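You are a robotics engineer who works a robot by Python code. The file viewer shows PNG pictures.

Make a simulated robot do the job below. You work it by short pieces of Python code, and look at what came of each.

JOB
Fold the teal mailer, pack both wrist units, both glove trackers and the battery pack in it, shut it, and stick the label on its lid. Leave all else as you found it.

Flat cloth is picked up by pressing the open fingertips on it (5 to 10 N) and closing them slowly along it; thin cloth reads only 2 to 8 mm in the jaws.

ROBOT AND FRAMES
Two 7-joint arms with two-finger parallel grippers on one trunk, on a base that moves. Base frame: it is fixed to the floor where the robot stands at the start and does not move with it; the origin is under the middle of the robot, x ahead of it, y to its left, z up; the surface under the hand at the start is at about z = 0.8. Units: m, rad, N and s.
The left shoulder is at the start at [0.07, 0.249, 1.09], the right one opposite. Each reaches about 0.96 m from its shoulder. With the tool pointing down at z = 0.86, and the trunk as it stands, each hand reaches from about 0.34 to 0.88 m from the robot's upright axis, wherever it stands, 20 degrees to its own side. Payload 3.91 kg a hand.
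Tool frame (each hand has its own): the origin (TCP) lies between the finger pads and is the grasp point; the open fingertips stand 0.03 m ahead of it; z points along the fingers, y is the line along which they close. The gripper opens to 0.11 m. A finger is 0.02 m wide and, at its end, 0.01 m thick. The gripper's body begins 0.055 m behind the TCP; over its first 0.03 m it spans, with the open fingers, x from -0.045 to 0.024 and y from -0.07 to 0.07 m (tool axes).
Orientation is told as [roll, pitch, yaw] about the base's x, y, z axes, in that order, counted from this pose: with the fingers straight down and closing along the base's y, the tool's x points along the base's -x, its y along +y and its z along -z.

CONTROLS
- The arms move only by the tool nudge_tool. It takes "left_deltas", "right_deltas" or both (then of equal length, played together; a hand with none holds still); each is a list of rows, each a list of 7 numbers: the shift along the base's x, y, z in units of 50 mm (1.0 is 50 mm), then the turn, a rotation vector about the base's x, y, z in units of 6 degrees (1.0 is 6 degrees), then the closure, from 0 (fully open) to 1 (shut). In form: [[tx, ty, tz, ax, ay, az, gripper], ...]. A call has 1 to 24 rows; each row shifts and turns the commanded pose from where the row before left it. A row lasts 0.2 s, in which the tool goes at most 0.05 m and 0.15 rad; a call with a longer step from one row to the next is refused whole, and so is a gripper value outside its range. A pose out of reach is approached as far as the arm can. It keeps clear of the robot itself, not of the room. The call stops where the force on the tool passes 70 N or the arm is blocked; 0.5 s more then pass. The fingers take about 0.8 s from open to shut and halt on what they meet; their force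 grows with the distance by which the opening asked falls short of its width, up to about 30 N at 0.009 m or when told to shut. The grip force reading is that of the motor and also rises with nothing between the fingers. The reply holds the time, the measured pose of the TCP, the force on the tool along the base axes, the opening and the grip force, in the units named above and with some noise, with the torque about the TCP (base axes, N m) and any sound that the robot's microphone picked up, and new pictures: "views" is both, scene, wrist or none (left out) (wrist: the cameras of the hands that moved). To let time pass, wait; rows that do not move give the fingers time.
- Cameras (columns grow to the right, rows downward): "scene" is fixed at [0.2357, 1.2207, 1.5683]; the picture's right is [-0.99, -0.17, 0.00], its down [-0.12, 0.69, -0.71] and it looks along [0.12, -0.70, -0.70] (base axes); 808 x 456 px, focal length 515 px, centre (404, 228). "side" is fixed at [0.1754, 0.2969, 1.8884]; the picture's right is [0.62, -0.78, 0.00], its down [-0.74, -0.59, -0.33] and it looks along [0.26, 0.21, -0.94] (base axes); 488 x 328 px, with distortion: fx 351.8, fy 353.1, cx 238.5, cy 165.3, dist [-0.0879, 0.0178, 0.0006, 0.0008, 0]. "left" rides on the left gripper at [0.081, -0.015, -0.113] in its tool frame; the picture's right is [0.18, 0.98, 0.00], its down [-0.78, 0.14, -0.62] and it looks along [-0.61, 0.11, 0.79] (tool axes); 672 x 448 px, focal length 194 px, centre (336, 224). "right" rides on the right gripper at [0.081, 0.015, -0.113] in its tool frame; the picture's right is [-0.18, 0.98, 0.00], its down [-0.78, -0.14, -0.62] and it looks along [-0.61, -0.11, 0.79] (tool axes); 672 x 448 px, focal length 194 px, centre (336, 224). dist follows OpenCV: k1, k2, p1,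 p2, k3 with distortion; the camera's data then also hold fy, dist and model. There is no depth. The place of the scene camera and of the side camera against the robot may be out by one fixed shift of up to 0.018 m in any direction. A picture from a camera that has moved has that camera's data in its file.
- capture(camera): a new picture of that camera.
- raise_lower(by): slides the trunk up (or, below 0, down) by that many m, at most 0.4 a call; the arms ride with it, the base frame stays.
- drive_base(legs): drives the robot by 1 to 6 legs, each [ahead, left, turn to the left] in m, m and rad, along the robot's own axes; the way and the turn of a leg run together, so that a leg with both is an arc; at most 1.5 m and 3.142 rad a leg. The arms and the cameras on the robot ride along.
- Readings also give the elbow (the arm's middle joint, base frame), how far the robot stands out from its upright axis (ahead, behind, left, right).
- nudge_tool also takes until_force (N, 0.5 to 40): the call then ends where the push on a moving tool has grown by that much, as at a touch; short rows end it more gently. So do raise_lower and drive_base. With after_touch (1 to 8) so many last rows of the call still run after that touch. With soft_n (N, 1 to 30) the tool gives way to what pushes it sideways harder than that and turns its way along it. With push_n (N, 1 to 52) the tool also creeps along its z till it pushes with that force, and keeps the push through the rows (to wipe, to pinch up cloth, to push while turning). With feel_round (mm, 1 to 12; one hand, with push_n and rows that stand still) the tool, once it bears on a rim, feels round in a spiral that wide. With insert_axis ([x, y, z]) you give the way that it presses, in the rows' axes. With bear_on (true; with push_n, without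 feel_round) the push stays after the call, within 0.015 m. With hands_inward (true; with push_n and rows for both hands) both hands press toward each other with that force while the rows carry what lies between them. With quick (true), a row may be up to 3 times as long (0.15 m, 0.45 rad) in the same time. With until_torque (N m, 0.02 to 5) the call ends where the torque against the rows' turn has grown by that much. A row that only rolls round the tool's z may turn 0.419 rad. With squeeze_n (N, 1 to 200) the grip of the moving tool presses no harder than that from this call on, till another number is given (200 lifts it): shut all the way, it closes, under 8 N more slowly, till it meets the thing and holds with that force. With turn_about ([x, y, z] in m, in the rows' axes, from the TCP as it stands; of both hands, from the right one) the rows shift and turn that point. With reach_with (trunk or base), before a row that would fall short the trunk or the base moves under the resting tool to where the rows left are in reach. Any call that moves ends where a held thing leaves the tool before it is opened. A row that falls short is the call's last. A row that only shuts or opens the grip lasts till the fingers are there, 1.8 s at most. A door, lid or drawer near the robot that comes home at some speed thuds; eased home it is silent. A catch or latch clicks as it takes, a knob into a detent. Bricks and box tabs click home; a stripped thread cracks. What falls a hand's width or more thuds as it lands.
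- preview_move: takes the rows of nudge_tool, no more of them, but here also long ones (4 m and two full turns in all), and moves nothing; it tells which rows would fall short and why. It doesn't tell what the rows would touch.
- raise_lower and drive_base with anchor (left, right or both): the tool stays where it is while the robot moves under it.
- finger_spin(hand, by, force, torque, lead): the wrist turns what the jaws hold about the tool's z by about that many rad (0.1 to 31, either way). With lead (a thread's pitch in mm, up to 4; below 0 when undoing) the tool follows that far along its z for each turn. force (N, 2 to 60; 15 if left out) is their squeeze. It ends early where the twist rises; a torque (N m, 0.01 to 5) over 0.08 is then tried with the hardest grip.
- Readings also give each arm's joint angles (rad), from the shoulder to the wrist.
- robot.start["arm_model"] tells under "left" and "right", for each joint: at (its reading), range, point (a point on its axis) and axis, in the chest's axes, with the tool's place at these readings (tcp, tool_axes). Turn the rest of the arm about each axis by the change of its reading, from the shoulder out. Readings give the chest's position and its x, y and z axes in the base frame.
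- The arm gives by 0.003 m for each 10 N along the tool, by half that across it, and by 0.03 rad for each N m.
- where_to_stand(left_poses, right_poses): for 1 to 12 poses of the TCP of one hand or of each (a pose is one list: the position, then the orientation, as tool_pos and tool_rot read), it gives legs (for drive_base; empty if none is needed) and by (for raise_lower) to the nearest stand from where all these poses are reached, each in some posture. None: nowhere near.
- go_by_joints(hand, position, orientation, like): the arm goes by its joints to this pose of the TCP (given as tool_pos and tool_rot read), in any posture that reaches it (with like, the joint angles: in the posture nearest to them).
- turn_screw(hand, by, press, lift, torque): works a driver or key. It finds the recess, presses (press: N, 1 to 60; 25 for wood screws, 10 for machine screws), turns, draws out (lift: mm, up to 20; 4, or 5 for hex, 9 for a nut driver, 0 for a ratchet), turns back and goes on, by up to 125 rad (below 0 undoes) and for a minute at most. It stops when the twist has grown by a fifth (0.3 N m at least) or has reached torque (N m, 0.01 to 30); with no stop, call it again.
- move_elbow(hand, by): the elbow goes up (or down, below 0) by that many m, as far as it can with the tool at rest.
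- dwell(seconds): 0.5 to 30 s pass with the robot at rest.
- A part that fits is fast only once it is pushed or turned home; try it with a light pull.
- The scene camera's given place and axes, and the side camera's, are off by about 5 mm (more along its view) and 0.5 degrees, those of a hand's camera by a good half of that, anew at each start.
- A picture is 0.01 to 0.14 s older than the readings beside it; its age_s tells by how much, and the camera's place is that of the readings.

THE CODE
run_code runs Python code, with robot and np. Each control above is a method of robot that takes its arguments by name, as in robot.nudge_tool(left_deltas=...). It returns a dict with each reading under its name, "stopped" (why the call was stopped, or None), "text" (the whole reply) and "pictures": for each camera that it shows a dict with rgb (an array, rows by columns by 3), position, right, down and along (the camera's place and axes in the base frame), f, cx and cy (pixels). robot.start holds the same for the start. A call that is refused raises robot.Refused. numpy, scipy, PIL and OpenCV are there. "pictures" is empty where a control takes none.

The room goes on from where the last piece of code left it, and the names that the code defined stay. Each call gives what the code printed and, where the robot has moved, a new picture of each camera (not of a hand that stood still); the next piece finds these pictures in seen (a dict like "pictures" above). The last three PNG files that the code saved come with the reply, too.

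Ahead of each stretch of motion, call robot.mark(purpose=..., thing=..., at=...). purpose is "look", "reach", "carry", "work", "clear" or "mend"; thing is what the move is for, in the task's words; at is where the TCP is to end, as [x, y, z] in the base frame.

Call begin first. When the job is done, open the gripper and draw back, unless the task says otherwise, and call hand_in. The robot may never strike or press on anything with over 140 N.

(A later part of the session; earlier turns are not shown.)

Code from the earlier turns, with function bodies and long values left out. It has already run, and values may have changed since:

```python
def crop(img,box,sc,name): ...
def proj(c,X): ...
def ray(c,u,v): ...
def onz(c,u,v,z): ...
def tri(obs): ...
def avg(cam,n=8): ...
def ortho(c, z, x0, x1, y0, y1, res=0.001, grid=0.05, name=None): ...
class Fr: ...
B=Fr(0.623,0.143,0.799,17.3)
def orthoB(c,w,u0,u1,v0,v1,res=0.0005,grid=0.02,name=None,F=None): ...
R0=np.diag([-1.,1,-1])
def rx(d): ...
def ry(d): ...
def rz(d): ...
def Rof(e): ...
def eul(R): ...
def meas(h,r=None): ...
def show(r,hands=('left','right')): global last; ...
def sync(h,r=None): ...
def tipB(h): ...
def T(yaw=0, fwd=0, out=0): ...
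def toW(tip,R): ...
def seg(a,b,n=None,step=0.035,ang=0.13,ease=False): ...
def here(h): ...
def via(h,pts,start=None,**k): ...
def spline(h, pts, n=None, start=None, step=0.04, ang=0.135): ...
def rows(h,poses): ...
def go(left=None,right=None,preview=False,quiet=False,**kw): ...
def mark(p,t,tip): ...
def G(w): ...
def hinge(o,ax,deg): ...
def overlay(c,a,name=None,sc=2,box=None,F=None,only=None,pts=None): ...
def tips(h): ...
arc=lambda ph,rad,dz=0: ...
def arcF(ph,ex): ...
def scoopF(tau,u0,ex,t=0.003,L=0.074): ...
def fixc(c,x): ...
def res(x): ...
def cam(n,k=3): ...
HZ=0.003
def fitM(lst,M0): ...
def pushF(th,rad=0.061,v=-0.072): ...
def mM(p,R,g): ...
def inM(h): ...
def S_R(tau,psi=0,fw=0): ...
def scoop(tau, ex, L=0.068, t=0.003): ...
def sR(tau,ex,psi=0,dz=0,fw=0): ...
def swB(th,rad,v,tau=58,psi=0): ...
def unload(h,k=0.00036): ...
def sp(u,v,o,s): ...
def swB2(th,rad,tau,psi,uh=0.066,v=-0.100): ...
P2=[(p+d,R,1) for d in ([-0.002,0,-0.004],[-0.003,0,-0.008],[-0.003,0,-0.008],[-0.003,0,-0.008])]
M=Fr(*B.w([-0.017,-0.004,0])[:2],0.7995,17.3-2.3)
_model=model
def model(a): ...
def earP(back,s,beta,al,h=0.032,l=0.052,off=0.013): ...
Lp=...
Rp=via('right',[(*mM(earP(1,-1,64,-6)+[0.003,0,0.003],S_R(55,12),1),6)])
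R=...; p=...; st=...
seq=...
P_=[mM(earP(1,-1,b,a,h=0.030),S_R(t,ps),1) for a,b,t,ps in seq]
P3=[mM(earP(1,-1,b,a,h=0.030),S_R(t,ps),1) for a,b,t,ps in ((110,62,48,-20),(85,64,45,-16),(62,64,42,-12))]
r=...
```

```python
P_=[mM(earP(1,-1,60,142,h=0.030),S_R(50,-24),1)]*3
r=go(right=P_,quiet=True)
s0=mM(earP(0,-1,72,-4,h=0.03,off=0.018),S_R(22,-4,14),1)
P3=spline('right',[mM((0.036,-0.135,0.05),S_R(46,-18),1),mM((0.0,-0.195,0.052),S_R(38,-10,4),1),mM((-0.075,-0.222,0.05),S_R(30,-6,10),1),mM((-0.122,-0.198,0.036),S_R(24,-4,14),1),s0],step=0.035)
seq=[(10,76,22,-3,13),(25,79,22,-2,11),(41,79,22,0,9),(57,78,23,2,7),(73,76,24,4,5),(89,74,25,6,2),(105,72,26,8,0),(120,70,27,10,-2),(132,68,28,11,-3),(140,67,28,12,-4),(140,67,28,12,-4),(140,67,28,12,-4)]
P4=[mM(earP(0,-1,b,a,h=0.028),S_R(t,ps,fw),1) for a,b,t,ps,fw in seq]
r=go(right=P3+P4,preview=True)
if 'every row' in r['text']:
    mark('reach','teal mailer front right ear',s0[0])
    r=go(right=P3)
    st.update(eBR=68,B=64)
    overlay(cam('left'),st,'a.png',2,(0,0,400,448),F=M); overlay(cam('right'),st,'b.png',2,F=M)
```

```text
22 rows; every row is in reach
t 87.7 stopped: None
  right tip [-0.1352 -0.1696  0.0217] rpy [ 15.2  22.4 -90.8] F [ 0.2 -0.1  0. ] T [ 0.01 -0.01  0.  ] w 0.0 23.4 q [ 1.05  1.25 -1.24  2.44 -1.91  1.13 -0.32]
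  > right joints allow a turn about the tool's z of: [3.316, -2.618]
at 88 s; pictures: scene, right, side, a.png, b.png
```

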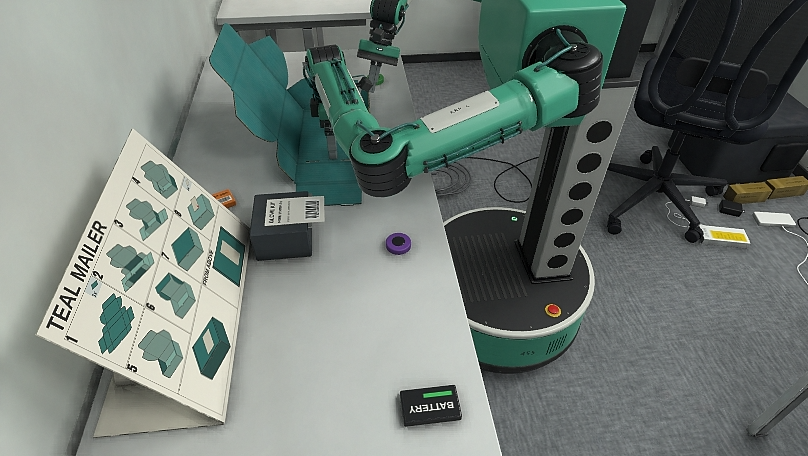

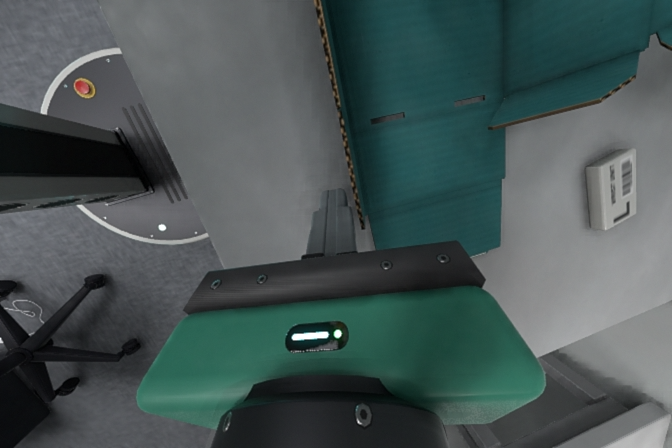

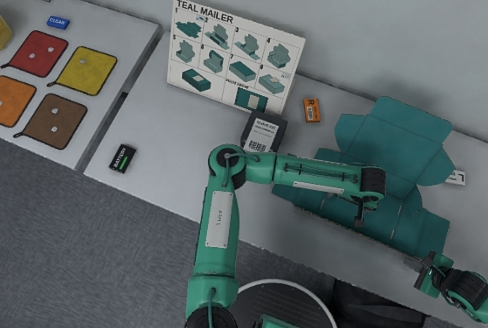

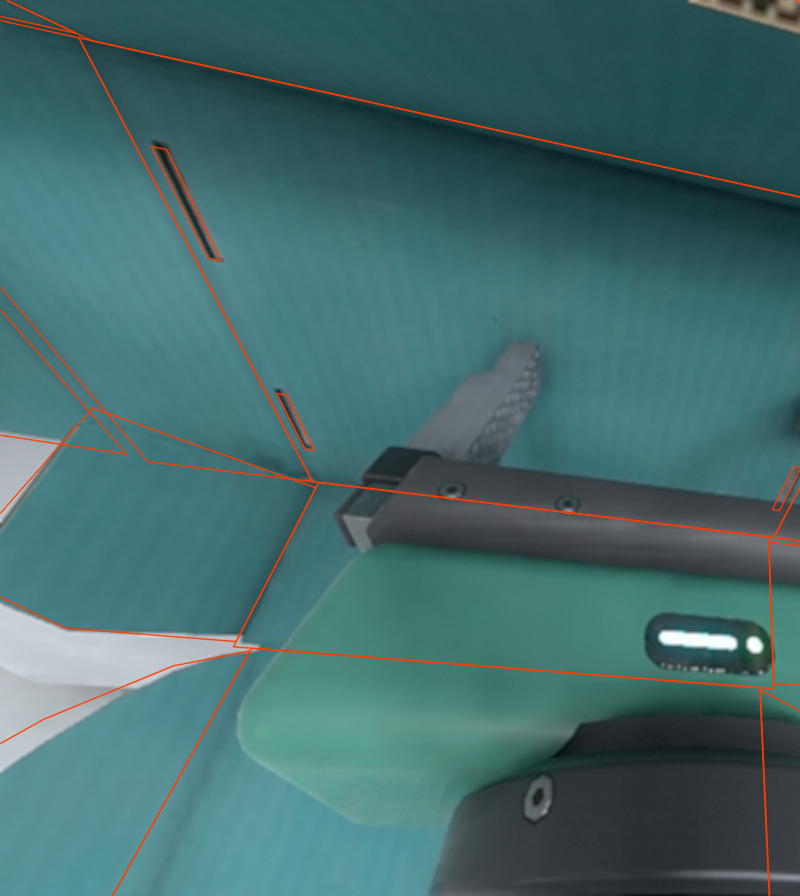

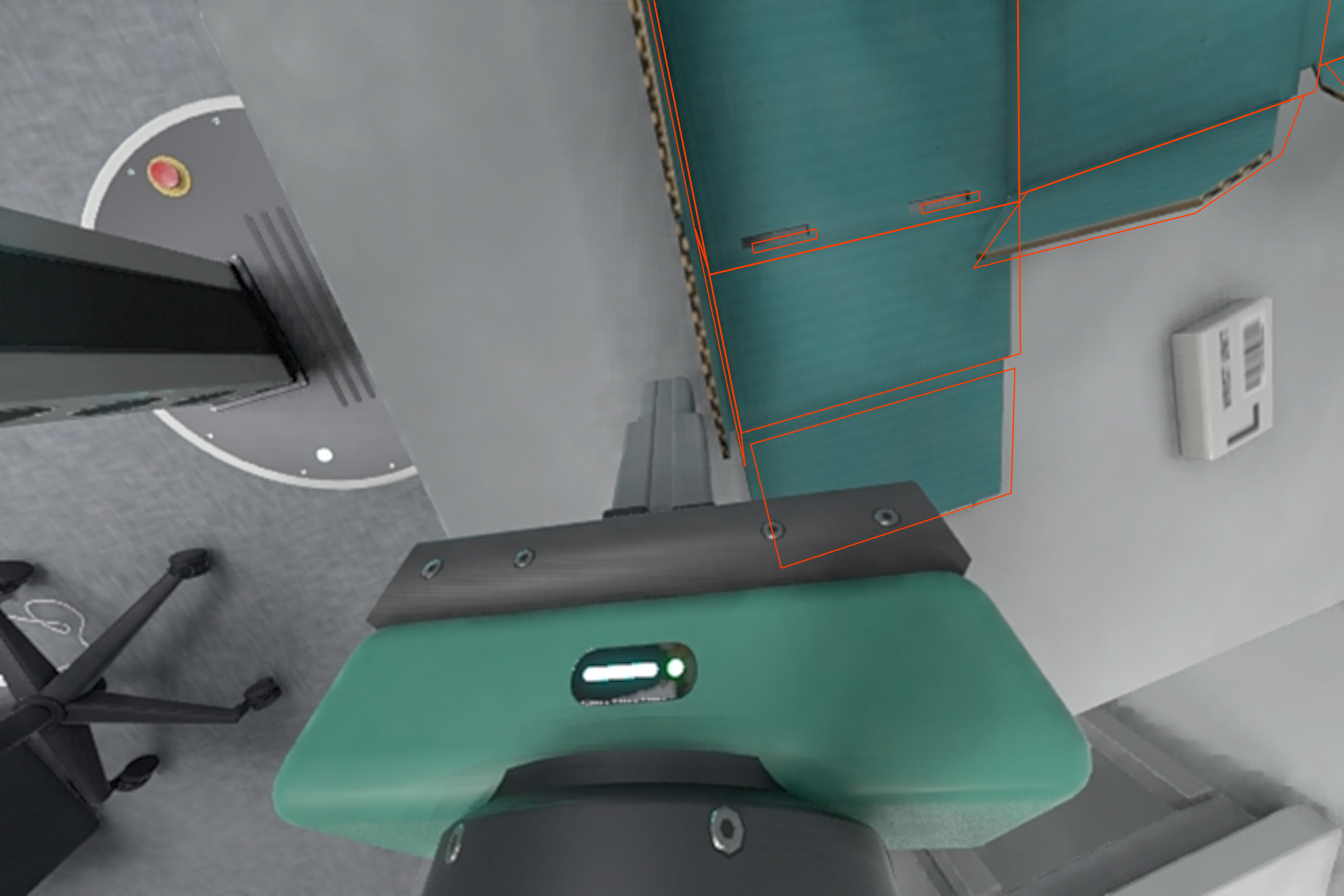

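```python
mark('work','teal mailer front right ear',P4[-1][0])
r=go(right=P4)
st.update(eFR=135,lid=-2)
overlay(cam('left'),st,'a.png',2,(0,0,400,448),F=M)
P5=spline('right',[mM(earP(0,-1,70,105,h=0.028),S_R(24,8),1),mM((-0.036,-0.17,0.042),S_R(18,4),1),mM((-0.012,-0.255,0.03),S_R(6),1),mM((0,-0.298,0.012),S_R(0),1),mM((0,-0.299,0.003),S_R(0),1)],step=0.03)+[mM((0,-0.299,0.0),S_R(0),1)]+[mM((0,-0.299,-0.0012),S_R(0),1)]*3
r=go(right=P5,preview=True)
if 'every row' in r['text']:
    mark('reach','teal mailer right side wall',P5[-1][0])
    r=go(right=P5); print(inM('right')[0])
    st.update(eFR=68)
    overlay(cam('right'),st,'b.png',2,F=M)
```

```text
t 90.1 stopped: None
  right tip [-0.0724 -0.0905  0.0434] rpy [ -4.8  28.5 -82.4] F [ 0.4 -1.   0.5] T [-0.04  0.01  0.02] w 0.0 23.2 q [ 1.18  0.88 -1.22  2.01 -1.41  1.36 -0.67]
  > right joints allow a turn about the tool's z of: [3.665, -2.269]
13 rows; every row is in reach
t 92.9 stopped: None
  right tip [-0.0312 -0.3018  0.0006] rpy [ -0.1   0.2 -92.4] F [-1.4  2.  10.2] T [-0.    0.05 -0.04] w 0.0 23.3 q [ 1.24  1.11 -1.32  1.93 -1.72  1.57 -0.72]
  > right joints allow a turn about the tool's z of: [3.665, -2.269]
[-0.0023 -0.2981  0.0001]
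at 93 s; pictures: scene, right, side, a.png, b.png
```

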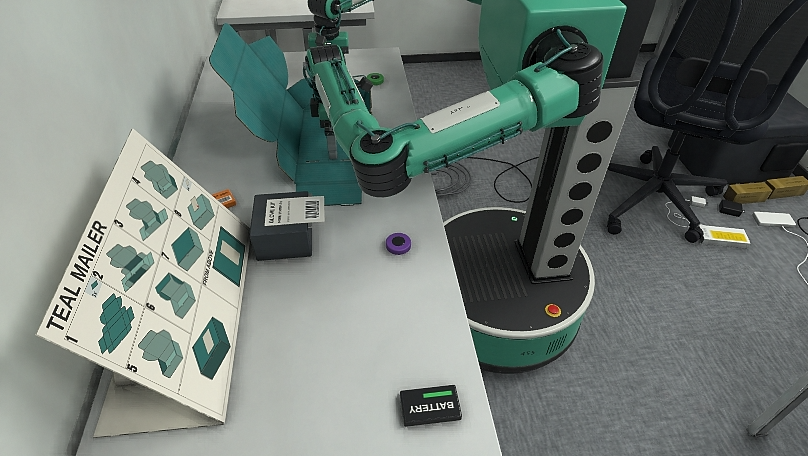

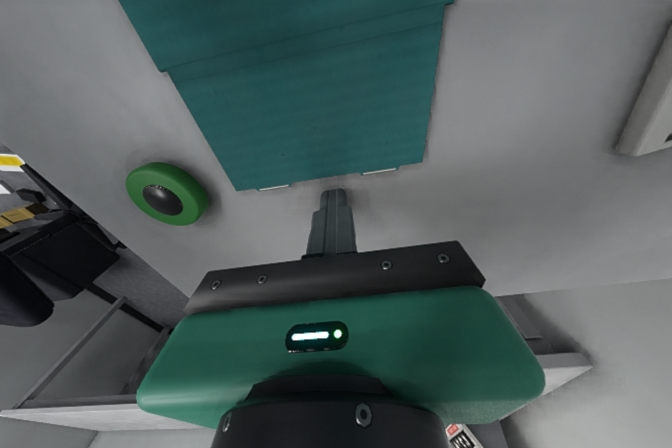

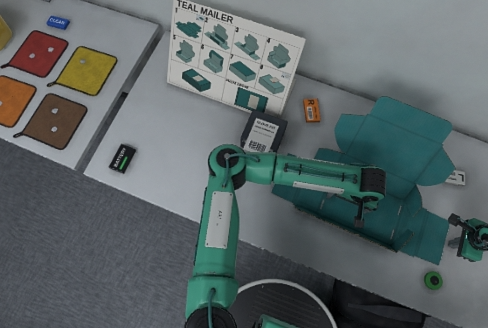

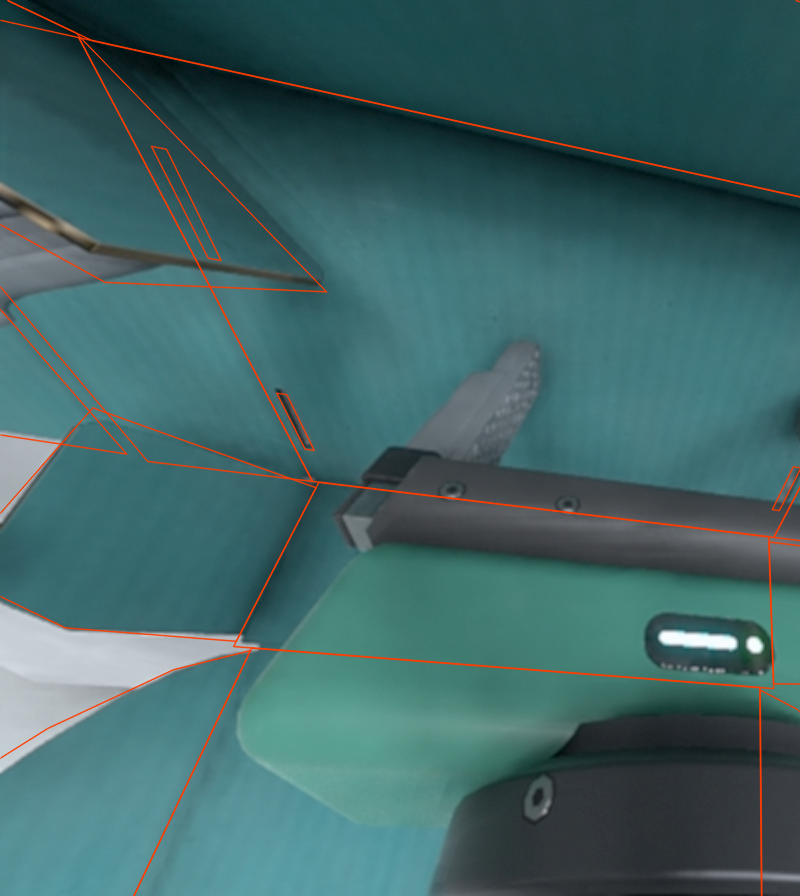

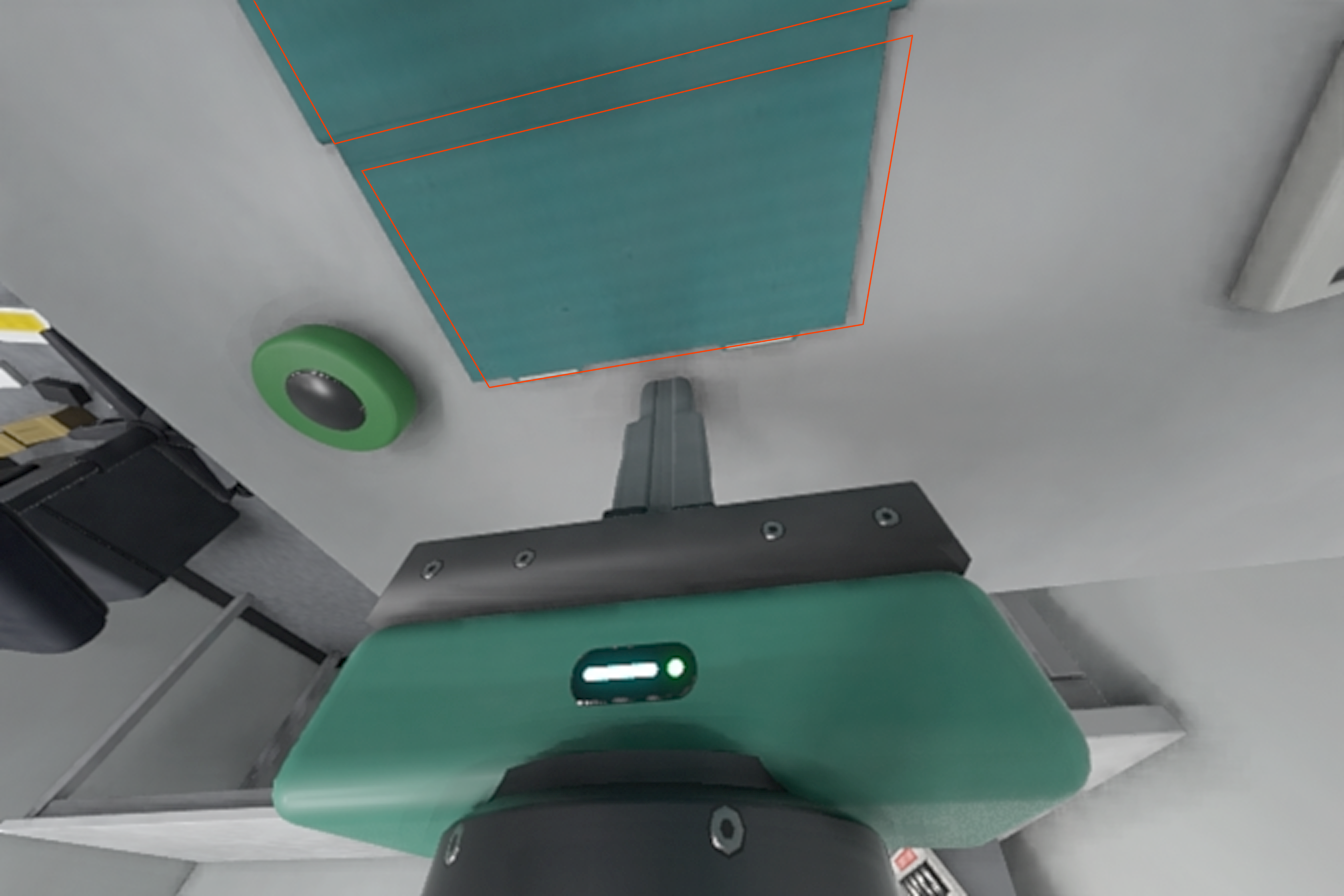

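```python
mark('work','teal mailer right side wall',mM((0,-0.25,0.03),S_R(0),1)[0])
p0M=np.array([-0.001,-0.2875,-0.0002])
def sR(tau,ex,psi=0,dz=0,fw=0):
    di,dw=scoop(tau,ex,0.076); return mM(p0M+[0,di,dw+dz],S_R(tau,psi,fw),1)
r=go(right=[sR(0,e) for e in (-0.007,-0.002,0.002,0.005,0.005)]); print(inM('right')[0])
Fv=(np.array(r['right_ft_force'])@M.R)[1]
if Fv<-8:
    P_=[sR(a,0.005+a/40*0.001,0,min(a/17,1)*0.0008) for a in (3,7,12,17,23,29,35,41)]
    P_+=[mM(p,S_R(t),1) for p,t in (((-0.001,-0.267,0.012),46),((-0.001,-0.260,0.018),50),((-0.001,-0.252,0.026),52),((-0.001,-0.246,0.036),52),((-0.001,-0.246,0.036),52),((-0.001,-0.246,0.036),52))]
    r=go(right=P_,preview=True)
    if 'every row' in r['text']:
        r=go(right=P_); print(inM('right')[0])
st.update(oR=10,iR=40)
overlay(cam('right'),st,'a.png',2,F=M); overlay(cam('left'),st,'b.png',2,(0,0,400,448),F=M)
```

```text
t 94.0 stopped: None
  right tip [-0.0302 -0.2891  0.0011] rpy [  0.   -0.3 -92.6] F [ -0.5 -11.    8.7] T [-0.21  0.03  0.02] w 0.0 23.2 q [ 1.24  1.08 -1.32  1.94 -1.74  1.59 -0.68]
  > right joints allow a turn about the tool's z of: [3.665, -2.269]
[-0.0017 -0.2854  0.0006]
14 rows; every row is in reach
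t 96.9 stopped: None
  right tip [-0.0292 -0.2511  0.0354] rpy [  0.   52.1 -92.5] F [ 1.2 -5.6  1. ] T [ 0.07 -0.02  0.  ] w 0.0 23.3 q [ 0.95  1.26 -1.12  1.79 -0.91  1.09 -1.3 ]
  > right joints allow a turn about the tool's z of: [4.363, -1.745]
[-0.0023 -0.2474  0.0349]
at 97 s; pictures: scene, right, side, a.png, b.png
```

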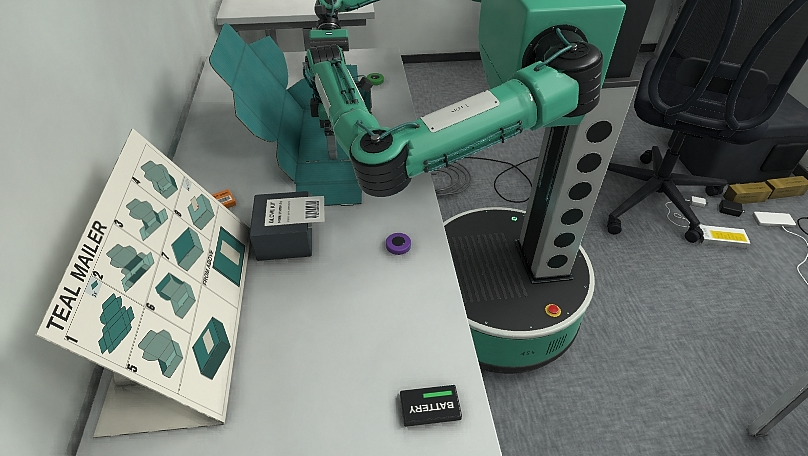

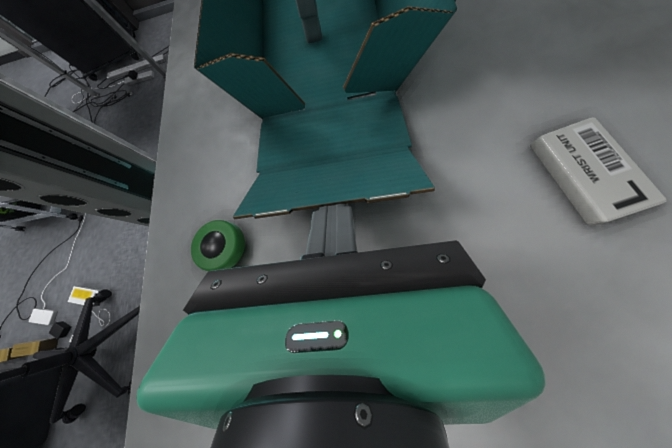

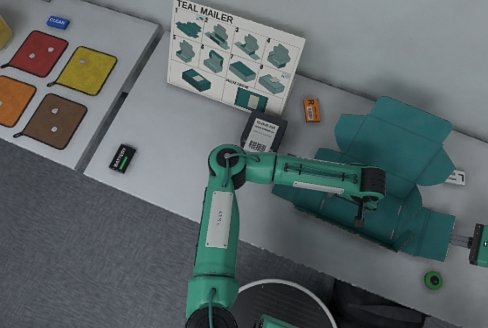

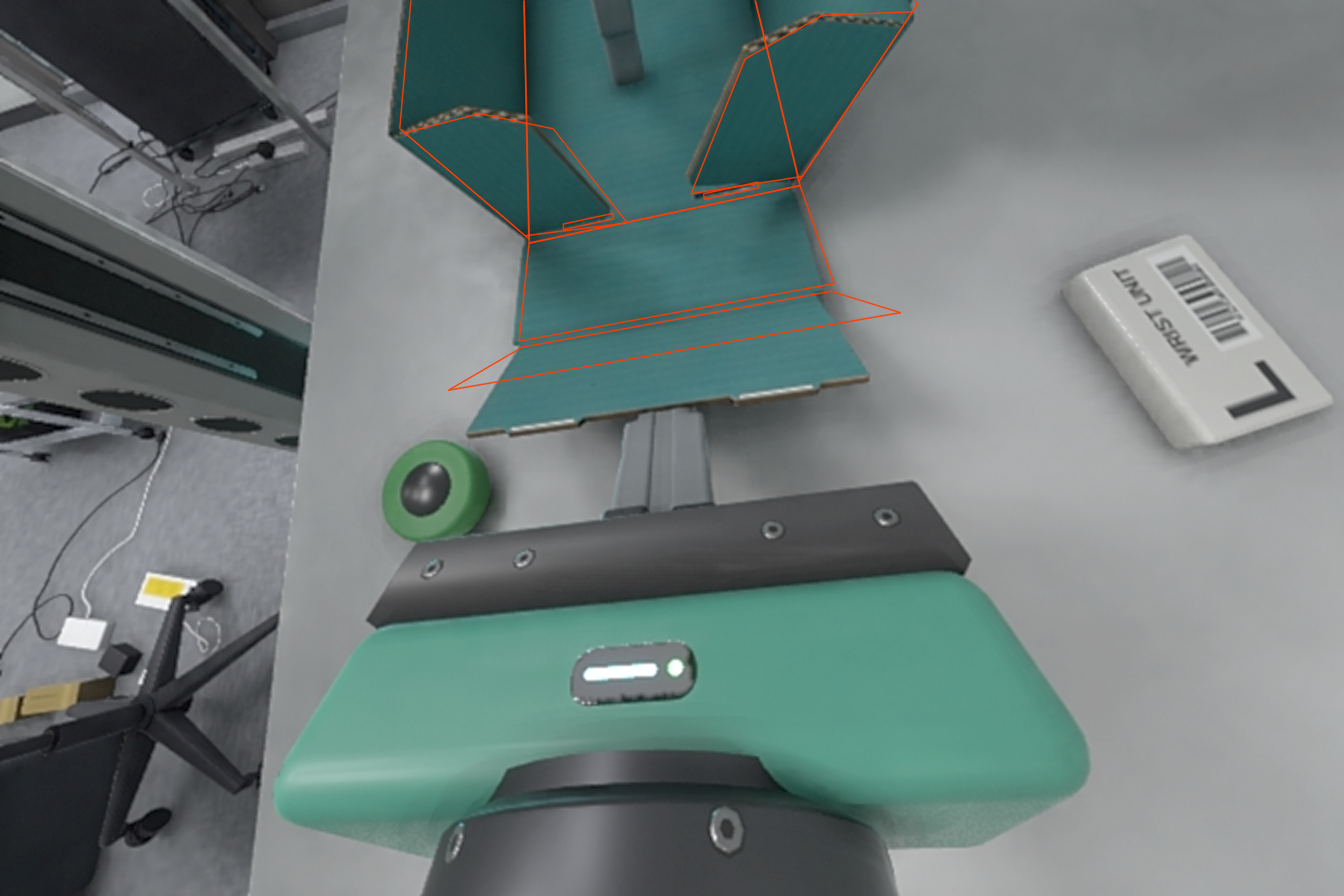

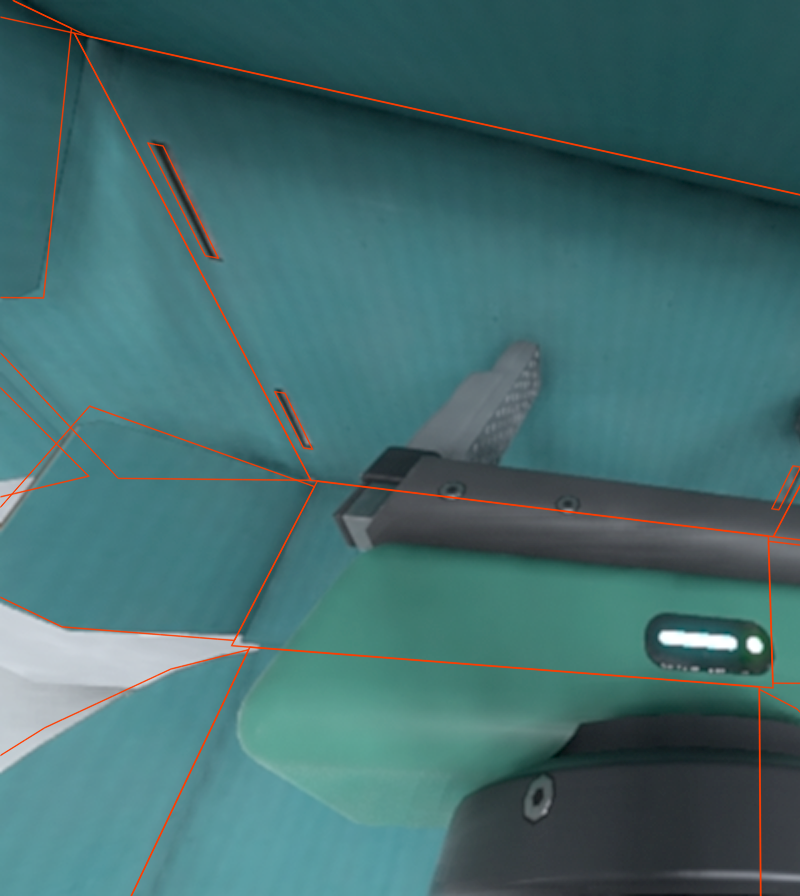

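```python
def SR2(tau,yaw): return rx(tau)@rz(yaw)@R0
def swO(th,rad,tau,yaw,u=-0.004,g=1):
    t=np.radians(th); a=np.radians(tau)
    return mM((u,-0.123-rad*np.cos(t)-0.01*np.cos(a),0.0015+rad*np.sin(t)-0.01*np.sin(a)),SR2(tau,yaw),g)
print(M.b(B.w(swO(19.5,.125,52,-90)[0])))
P_=[swO(*a) for a in ((24,.124,52,-90,-.002),(30,.122,51,-86,-.002),(37,.119,49,-79,-.003),(44,.117,46,-72),(51,.115,43,-65),(58,.113,40,-58),(65,.111,36,-51),(72,.109,32,-44),(79,.107,28,-37),(86,.105,24,-30),(86,.105,24,-30))]
P2=[swO(*a) for a in ((93,.103,19,-24,-.006),(100,.102,14,-18,-.008),(106,.100,9,-12,-.01),(111,.099,4,-6,-.011),(114,.098,0,0,-.012),(114,.098,0,0,-.012))]
r=go(right=P_+P2,preview=True)
if 'every row' in r['text']:
    mark('work','teal mailer right side wall',P2[-1][0])
    r=go(right=P_); print(inM('right')[0])
    st.update(oR=65,iR=65)
    overlay(cam('right'),st,'a.png',2,F=M); overlay(cam('left'),st,'b.png',2,(0,0,400,448),F=M);overlay(cam('side'),st,'c.png',7,(340,150,488,290),F=M)
```

```text
[-0.004  -0.247   0.0353]
17 rows; every row is in reach
t 99.3 stopped: None
  right tip [-0.0268 -0.1425  0.1003] rpy [ 21.1  11.6 -30.1] F [ 1.5 -0.9  0.3] T [-0.03 -0.04 -0.02] w 0.0 23.0 q [ 1.29  0.96 -1.17  1.98 -1.44  1.43 -1.58]
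  > right joints allow a turn about the tool's z of: [4.538, -1.396]
[-0.0043 -0.1387  0.0998]
at 99 s; pictures: scene, right, side, a.png, b.png, c.png
```

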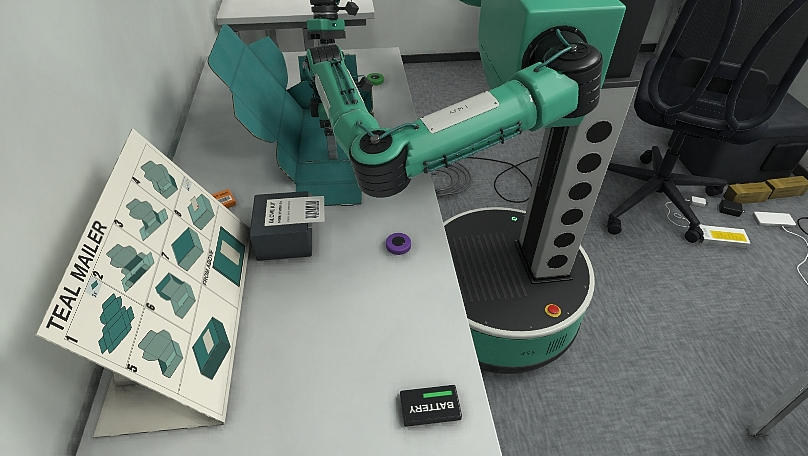

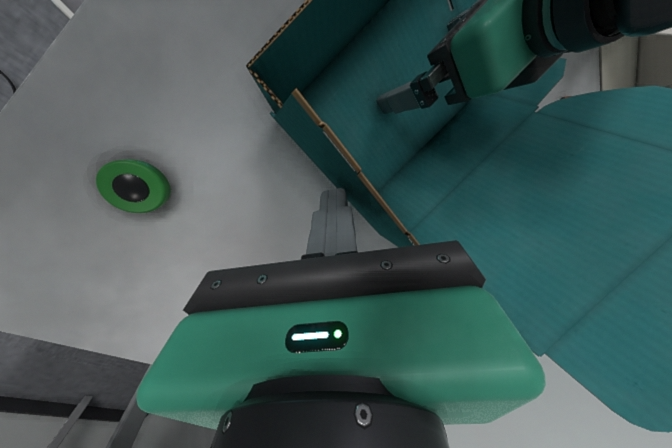

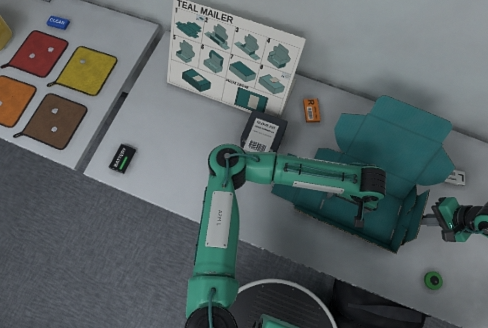

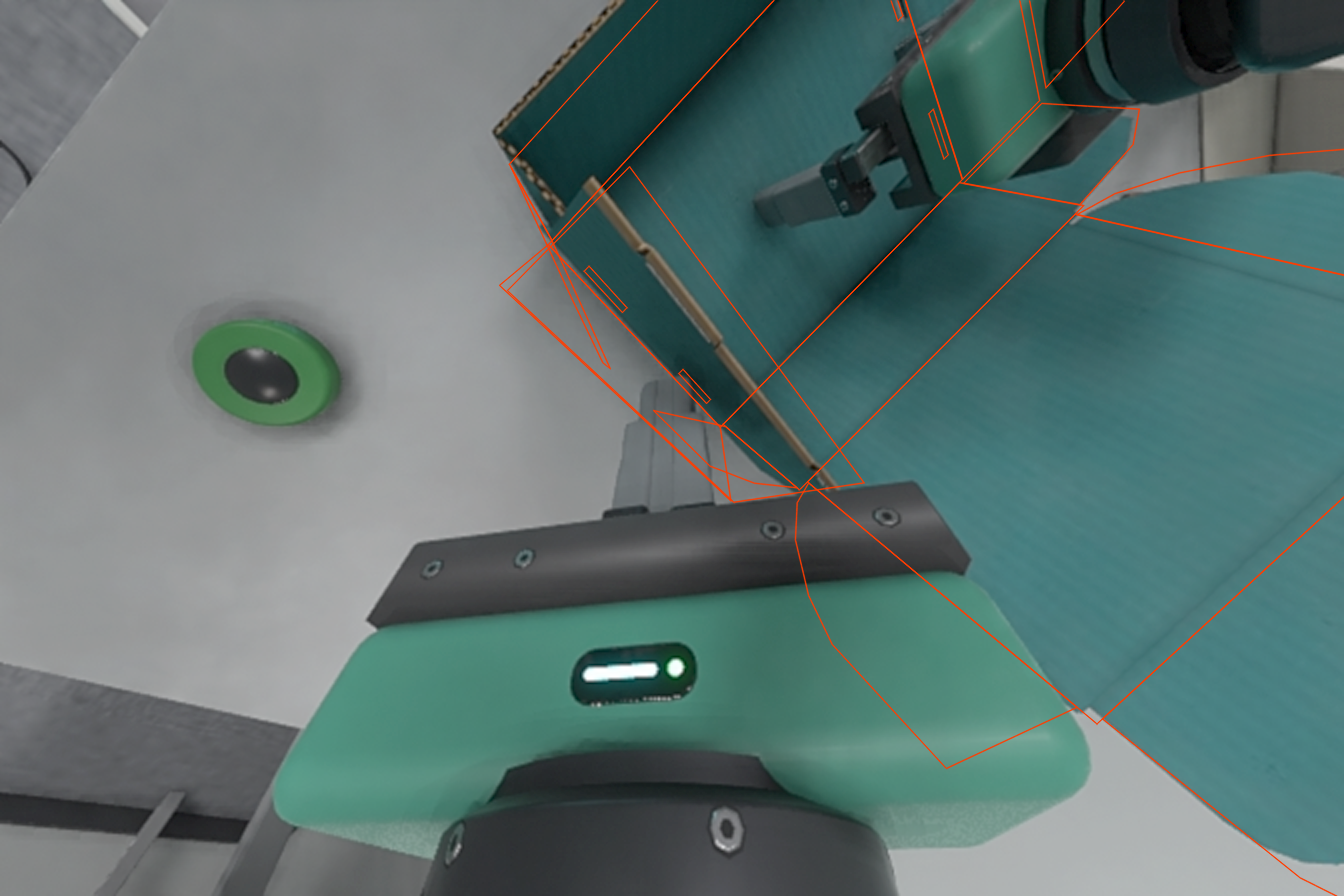

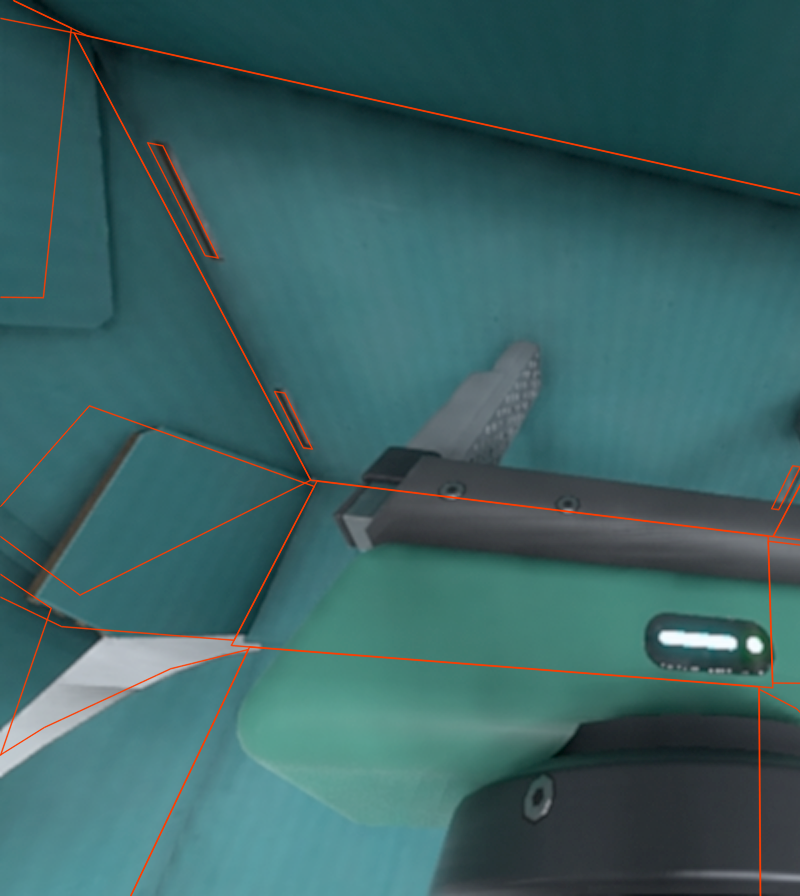

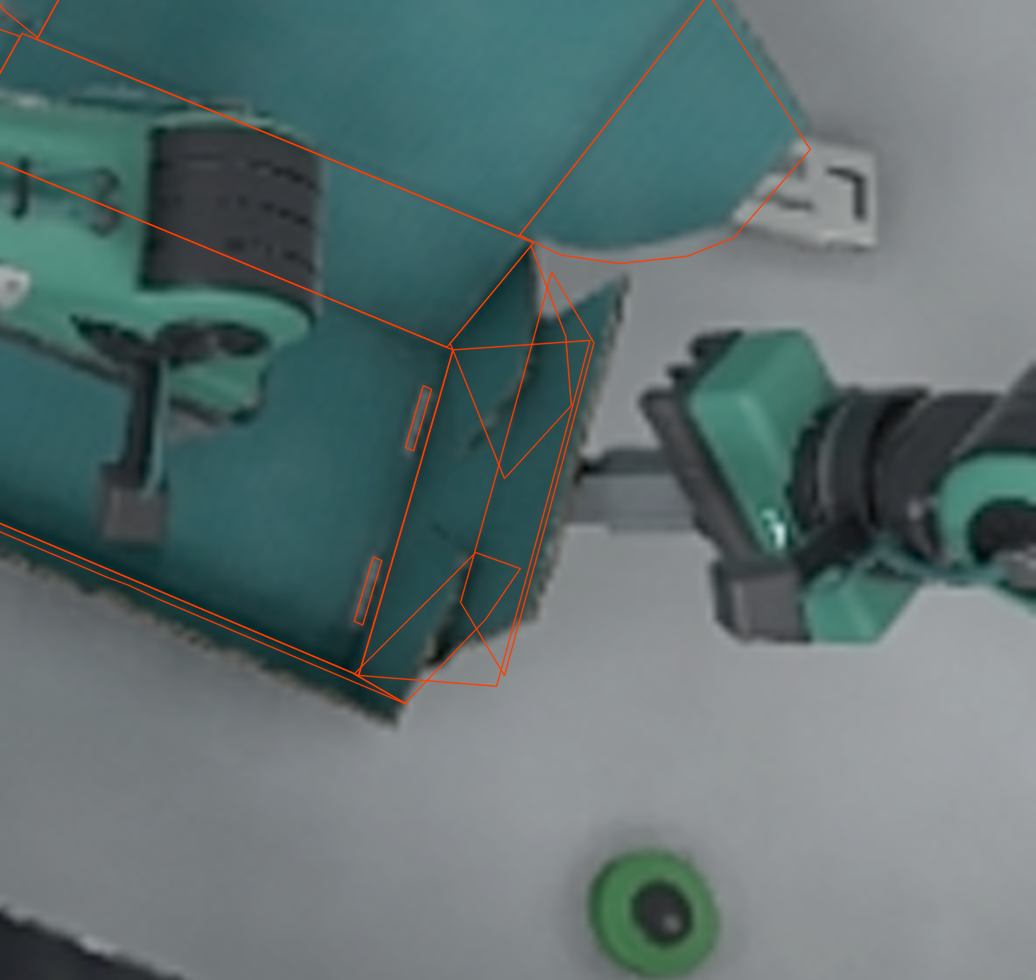

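```python
def rollC(i,d,o=90):
    # point on the outside of the inner panel, right side: (v,w)
    dr=lambda a:np.array([-np.cos(np.radians(a)),np.sin(np.radians(a))])
    return np.array([-0.123,0.0015])+0.0745*dr(o)+0.007*dr(o+i/2)+d*dr(o+i)+0.0015*dr(o+i-90)
def rollP(i,d,tau,yaw,o=90,u=-0.011):
    c=rollC(i,d,o); a=np.radians(tau)
    return mM((u,c[0]-0.0105*np.cos(a),c[1]-0.01*np.sin(a)),SR2(tau,yaw),1)
P_=[rollP(12,.034,23,-24,82,-.006),rollP(12,.046,22,-17,83,-.008),rollP(14,.056,20,-10,85,-.01),rollP(18,.057,18,-4,88),rollP(27,.057,15,0,90),rollP(38,.056,11,0),rollP(49,.056,7,0),rollP(60,.055,3,0),rollP(60,.055,3,0),rollP(60,.055,3,0)]
print([M.b(B.w(p[0])) for p in P_[:4]])
r=go(right=P_,preview=True)
if 'every row' in r['text']:
    r=go(right=P_); print(inM('right')[0])
    st.update(oR=90,iR=60,eFR=90,eBR=90,F=72,B=68)
    overlay(cam('right'),st,'a.png',2,F=M); overlay(cam('left'),st,'b.png',2,(0,0,400,448),F=M);overlay(cam('side'),st,'c.png',7,(340,150,488,290),F=M)
```

```text
[array([-0.006 , -0.1424,  0.1124]), array([-0.008 , -0.1394,  0.1247]), array([-0.01  , -0.1318,  0.1348]), array([-0.011 , -0.1205,  0.135 ])]
10 rows; every row is in reach
t 101.5 stopped: None
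  right tip [-0.0322 -0.0845  0.1098] rpy [ 3.  -0.3 -2.2] F [0.3 0.9 4.6] T [ 0.04 -0.01  0.  ] w 0.0 22.9 q [ 1.46  0.66 -1.31  1.94 -1.57  1.73 -1.83]
  > right joints allow a turn about the tool's z of: [4.712, -1.047]
[-0.012  -0.081   0.1093]
at 102 s; pictures: scene, right, side, a.png, b.png, c.png
```

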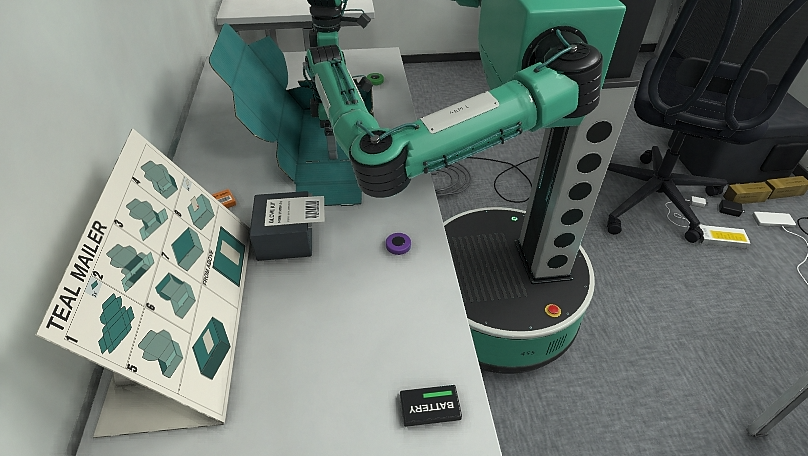

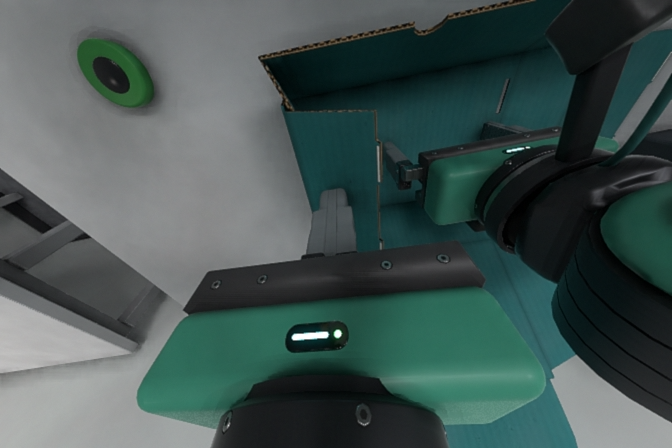

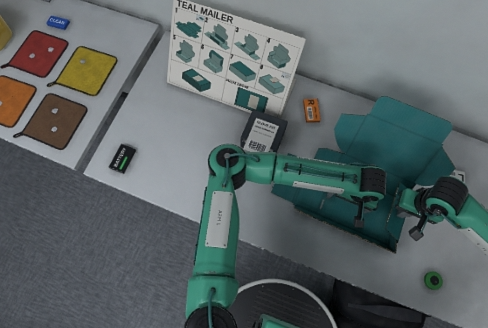

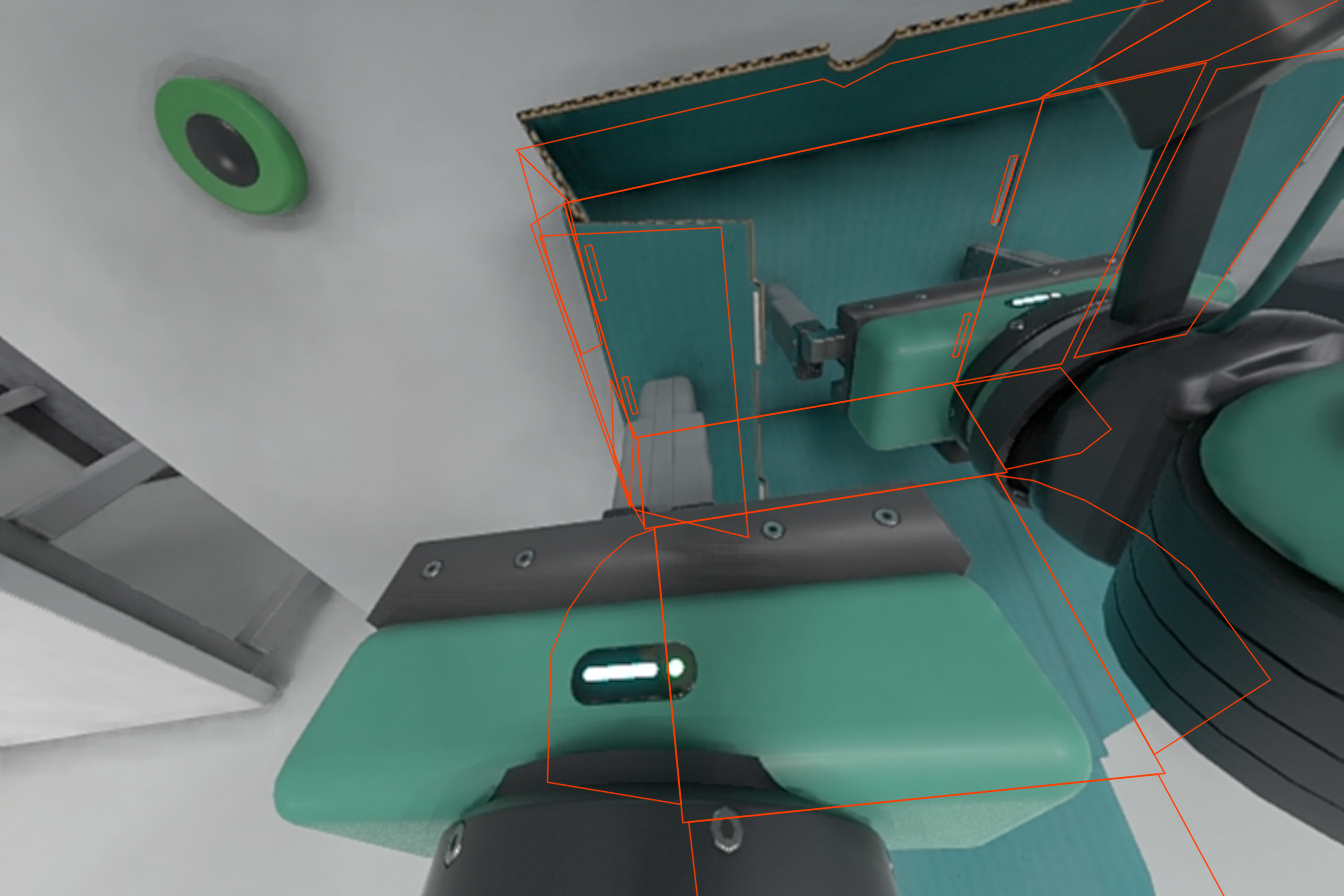

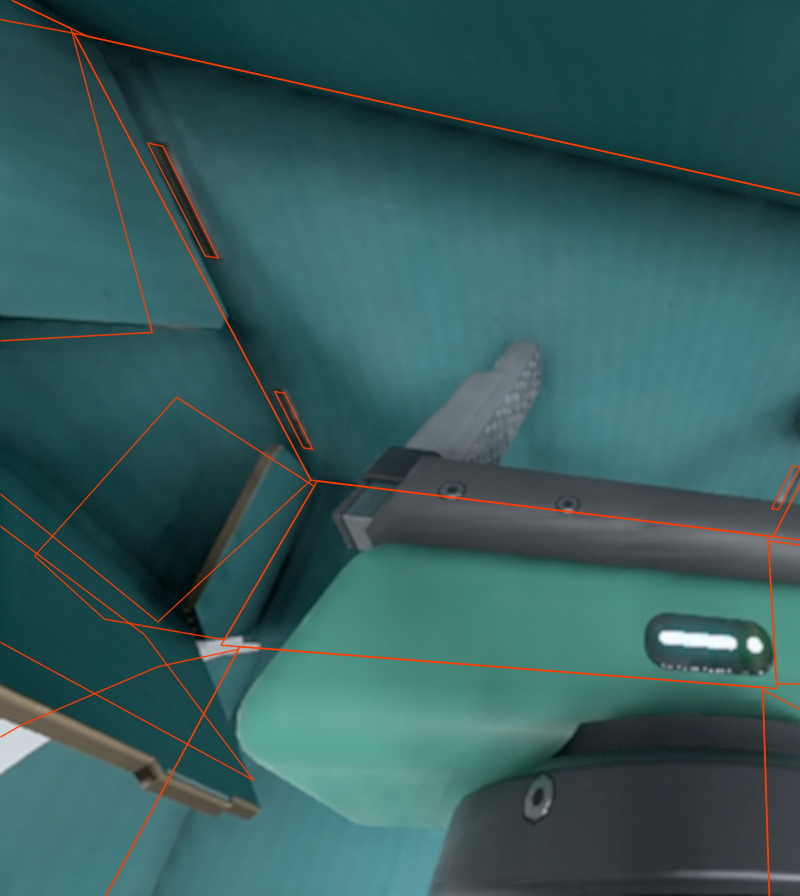

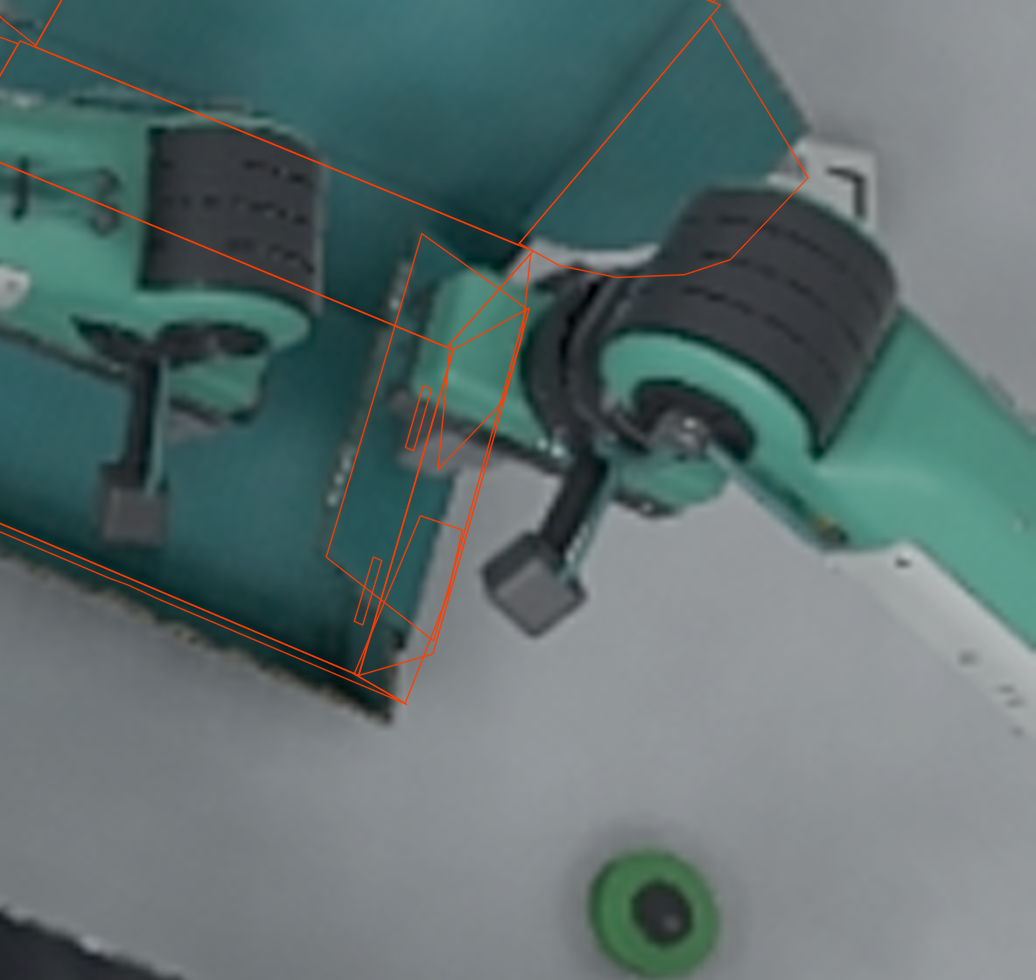

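```python
P_=[rollP(45,.043,2,0,101),rollP(56,.041,1,0,97),rollP(67,.040,0,0,93),rollP(77,.040,0,0,89),rollP(77,.040,0,0,89),rollP(77,.040,0,0,89)]
print([M.b(B.w(p[0])) for p in P_[:4]])
r=go(right=P_); print(inM('right')[0])
st.update(oR=90,iR=77,eFR=95,eBR=95,F=72,B=68)
overlay(cam('right'),st,'a.png',2,F=M); overlay(cam('left'),st,'b.png',2,(0,0,400,448),F=M)
```

```text
[array([-0.011 , -0.0806,  0.1054]), array([-0.011 , -0.0846,  0.101 ]), array([-0.011 , -0.0884,  0.0966]), array([-0.011 , -0.0921,  0.0927])]
t 102.8 stopped: None
  right tip [-0.0334 -0.0924  0.0967] rpy [ 0.5 -0.5 -2.3] F [ 1.   2.4 13.2] T [ 0.2  -0.08  0.  ] w 0.0 23.2 q [ 1.45  0.66 -1.34  1.94 -1.6   1.75 -1.83]
  > right joints allow a turn about the tool's z of: [4.887, -1.047]
[-0.0128 -0.0889  0.0962]
at 103 s; pictures: scene, right, side, a.png, b.png
```

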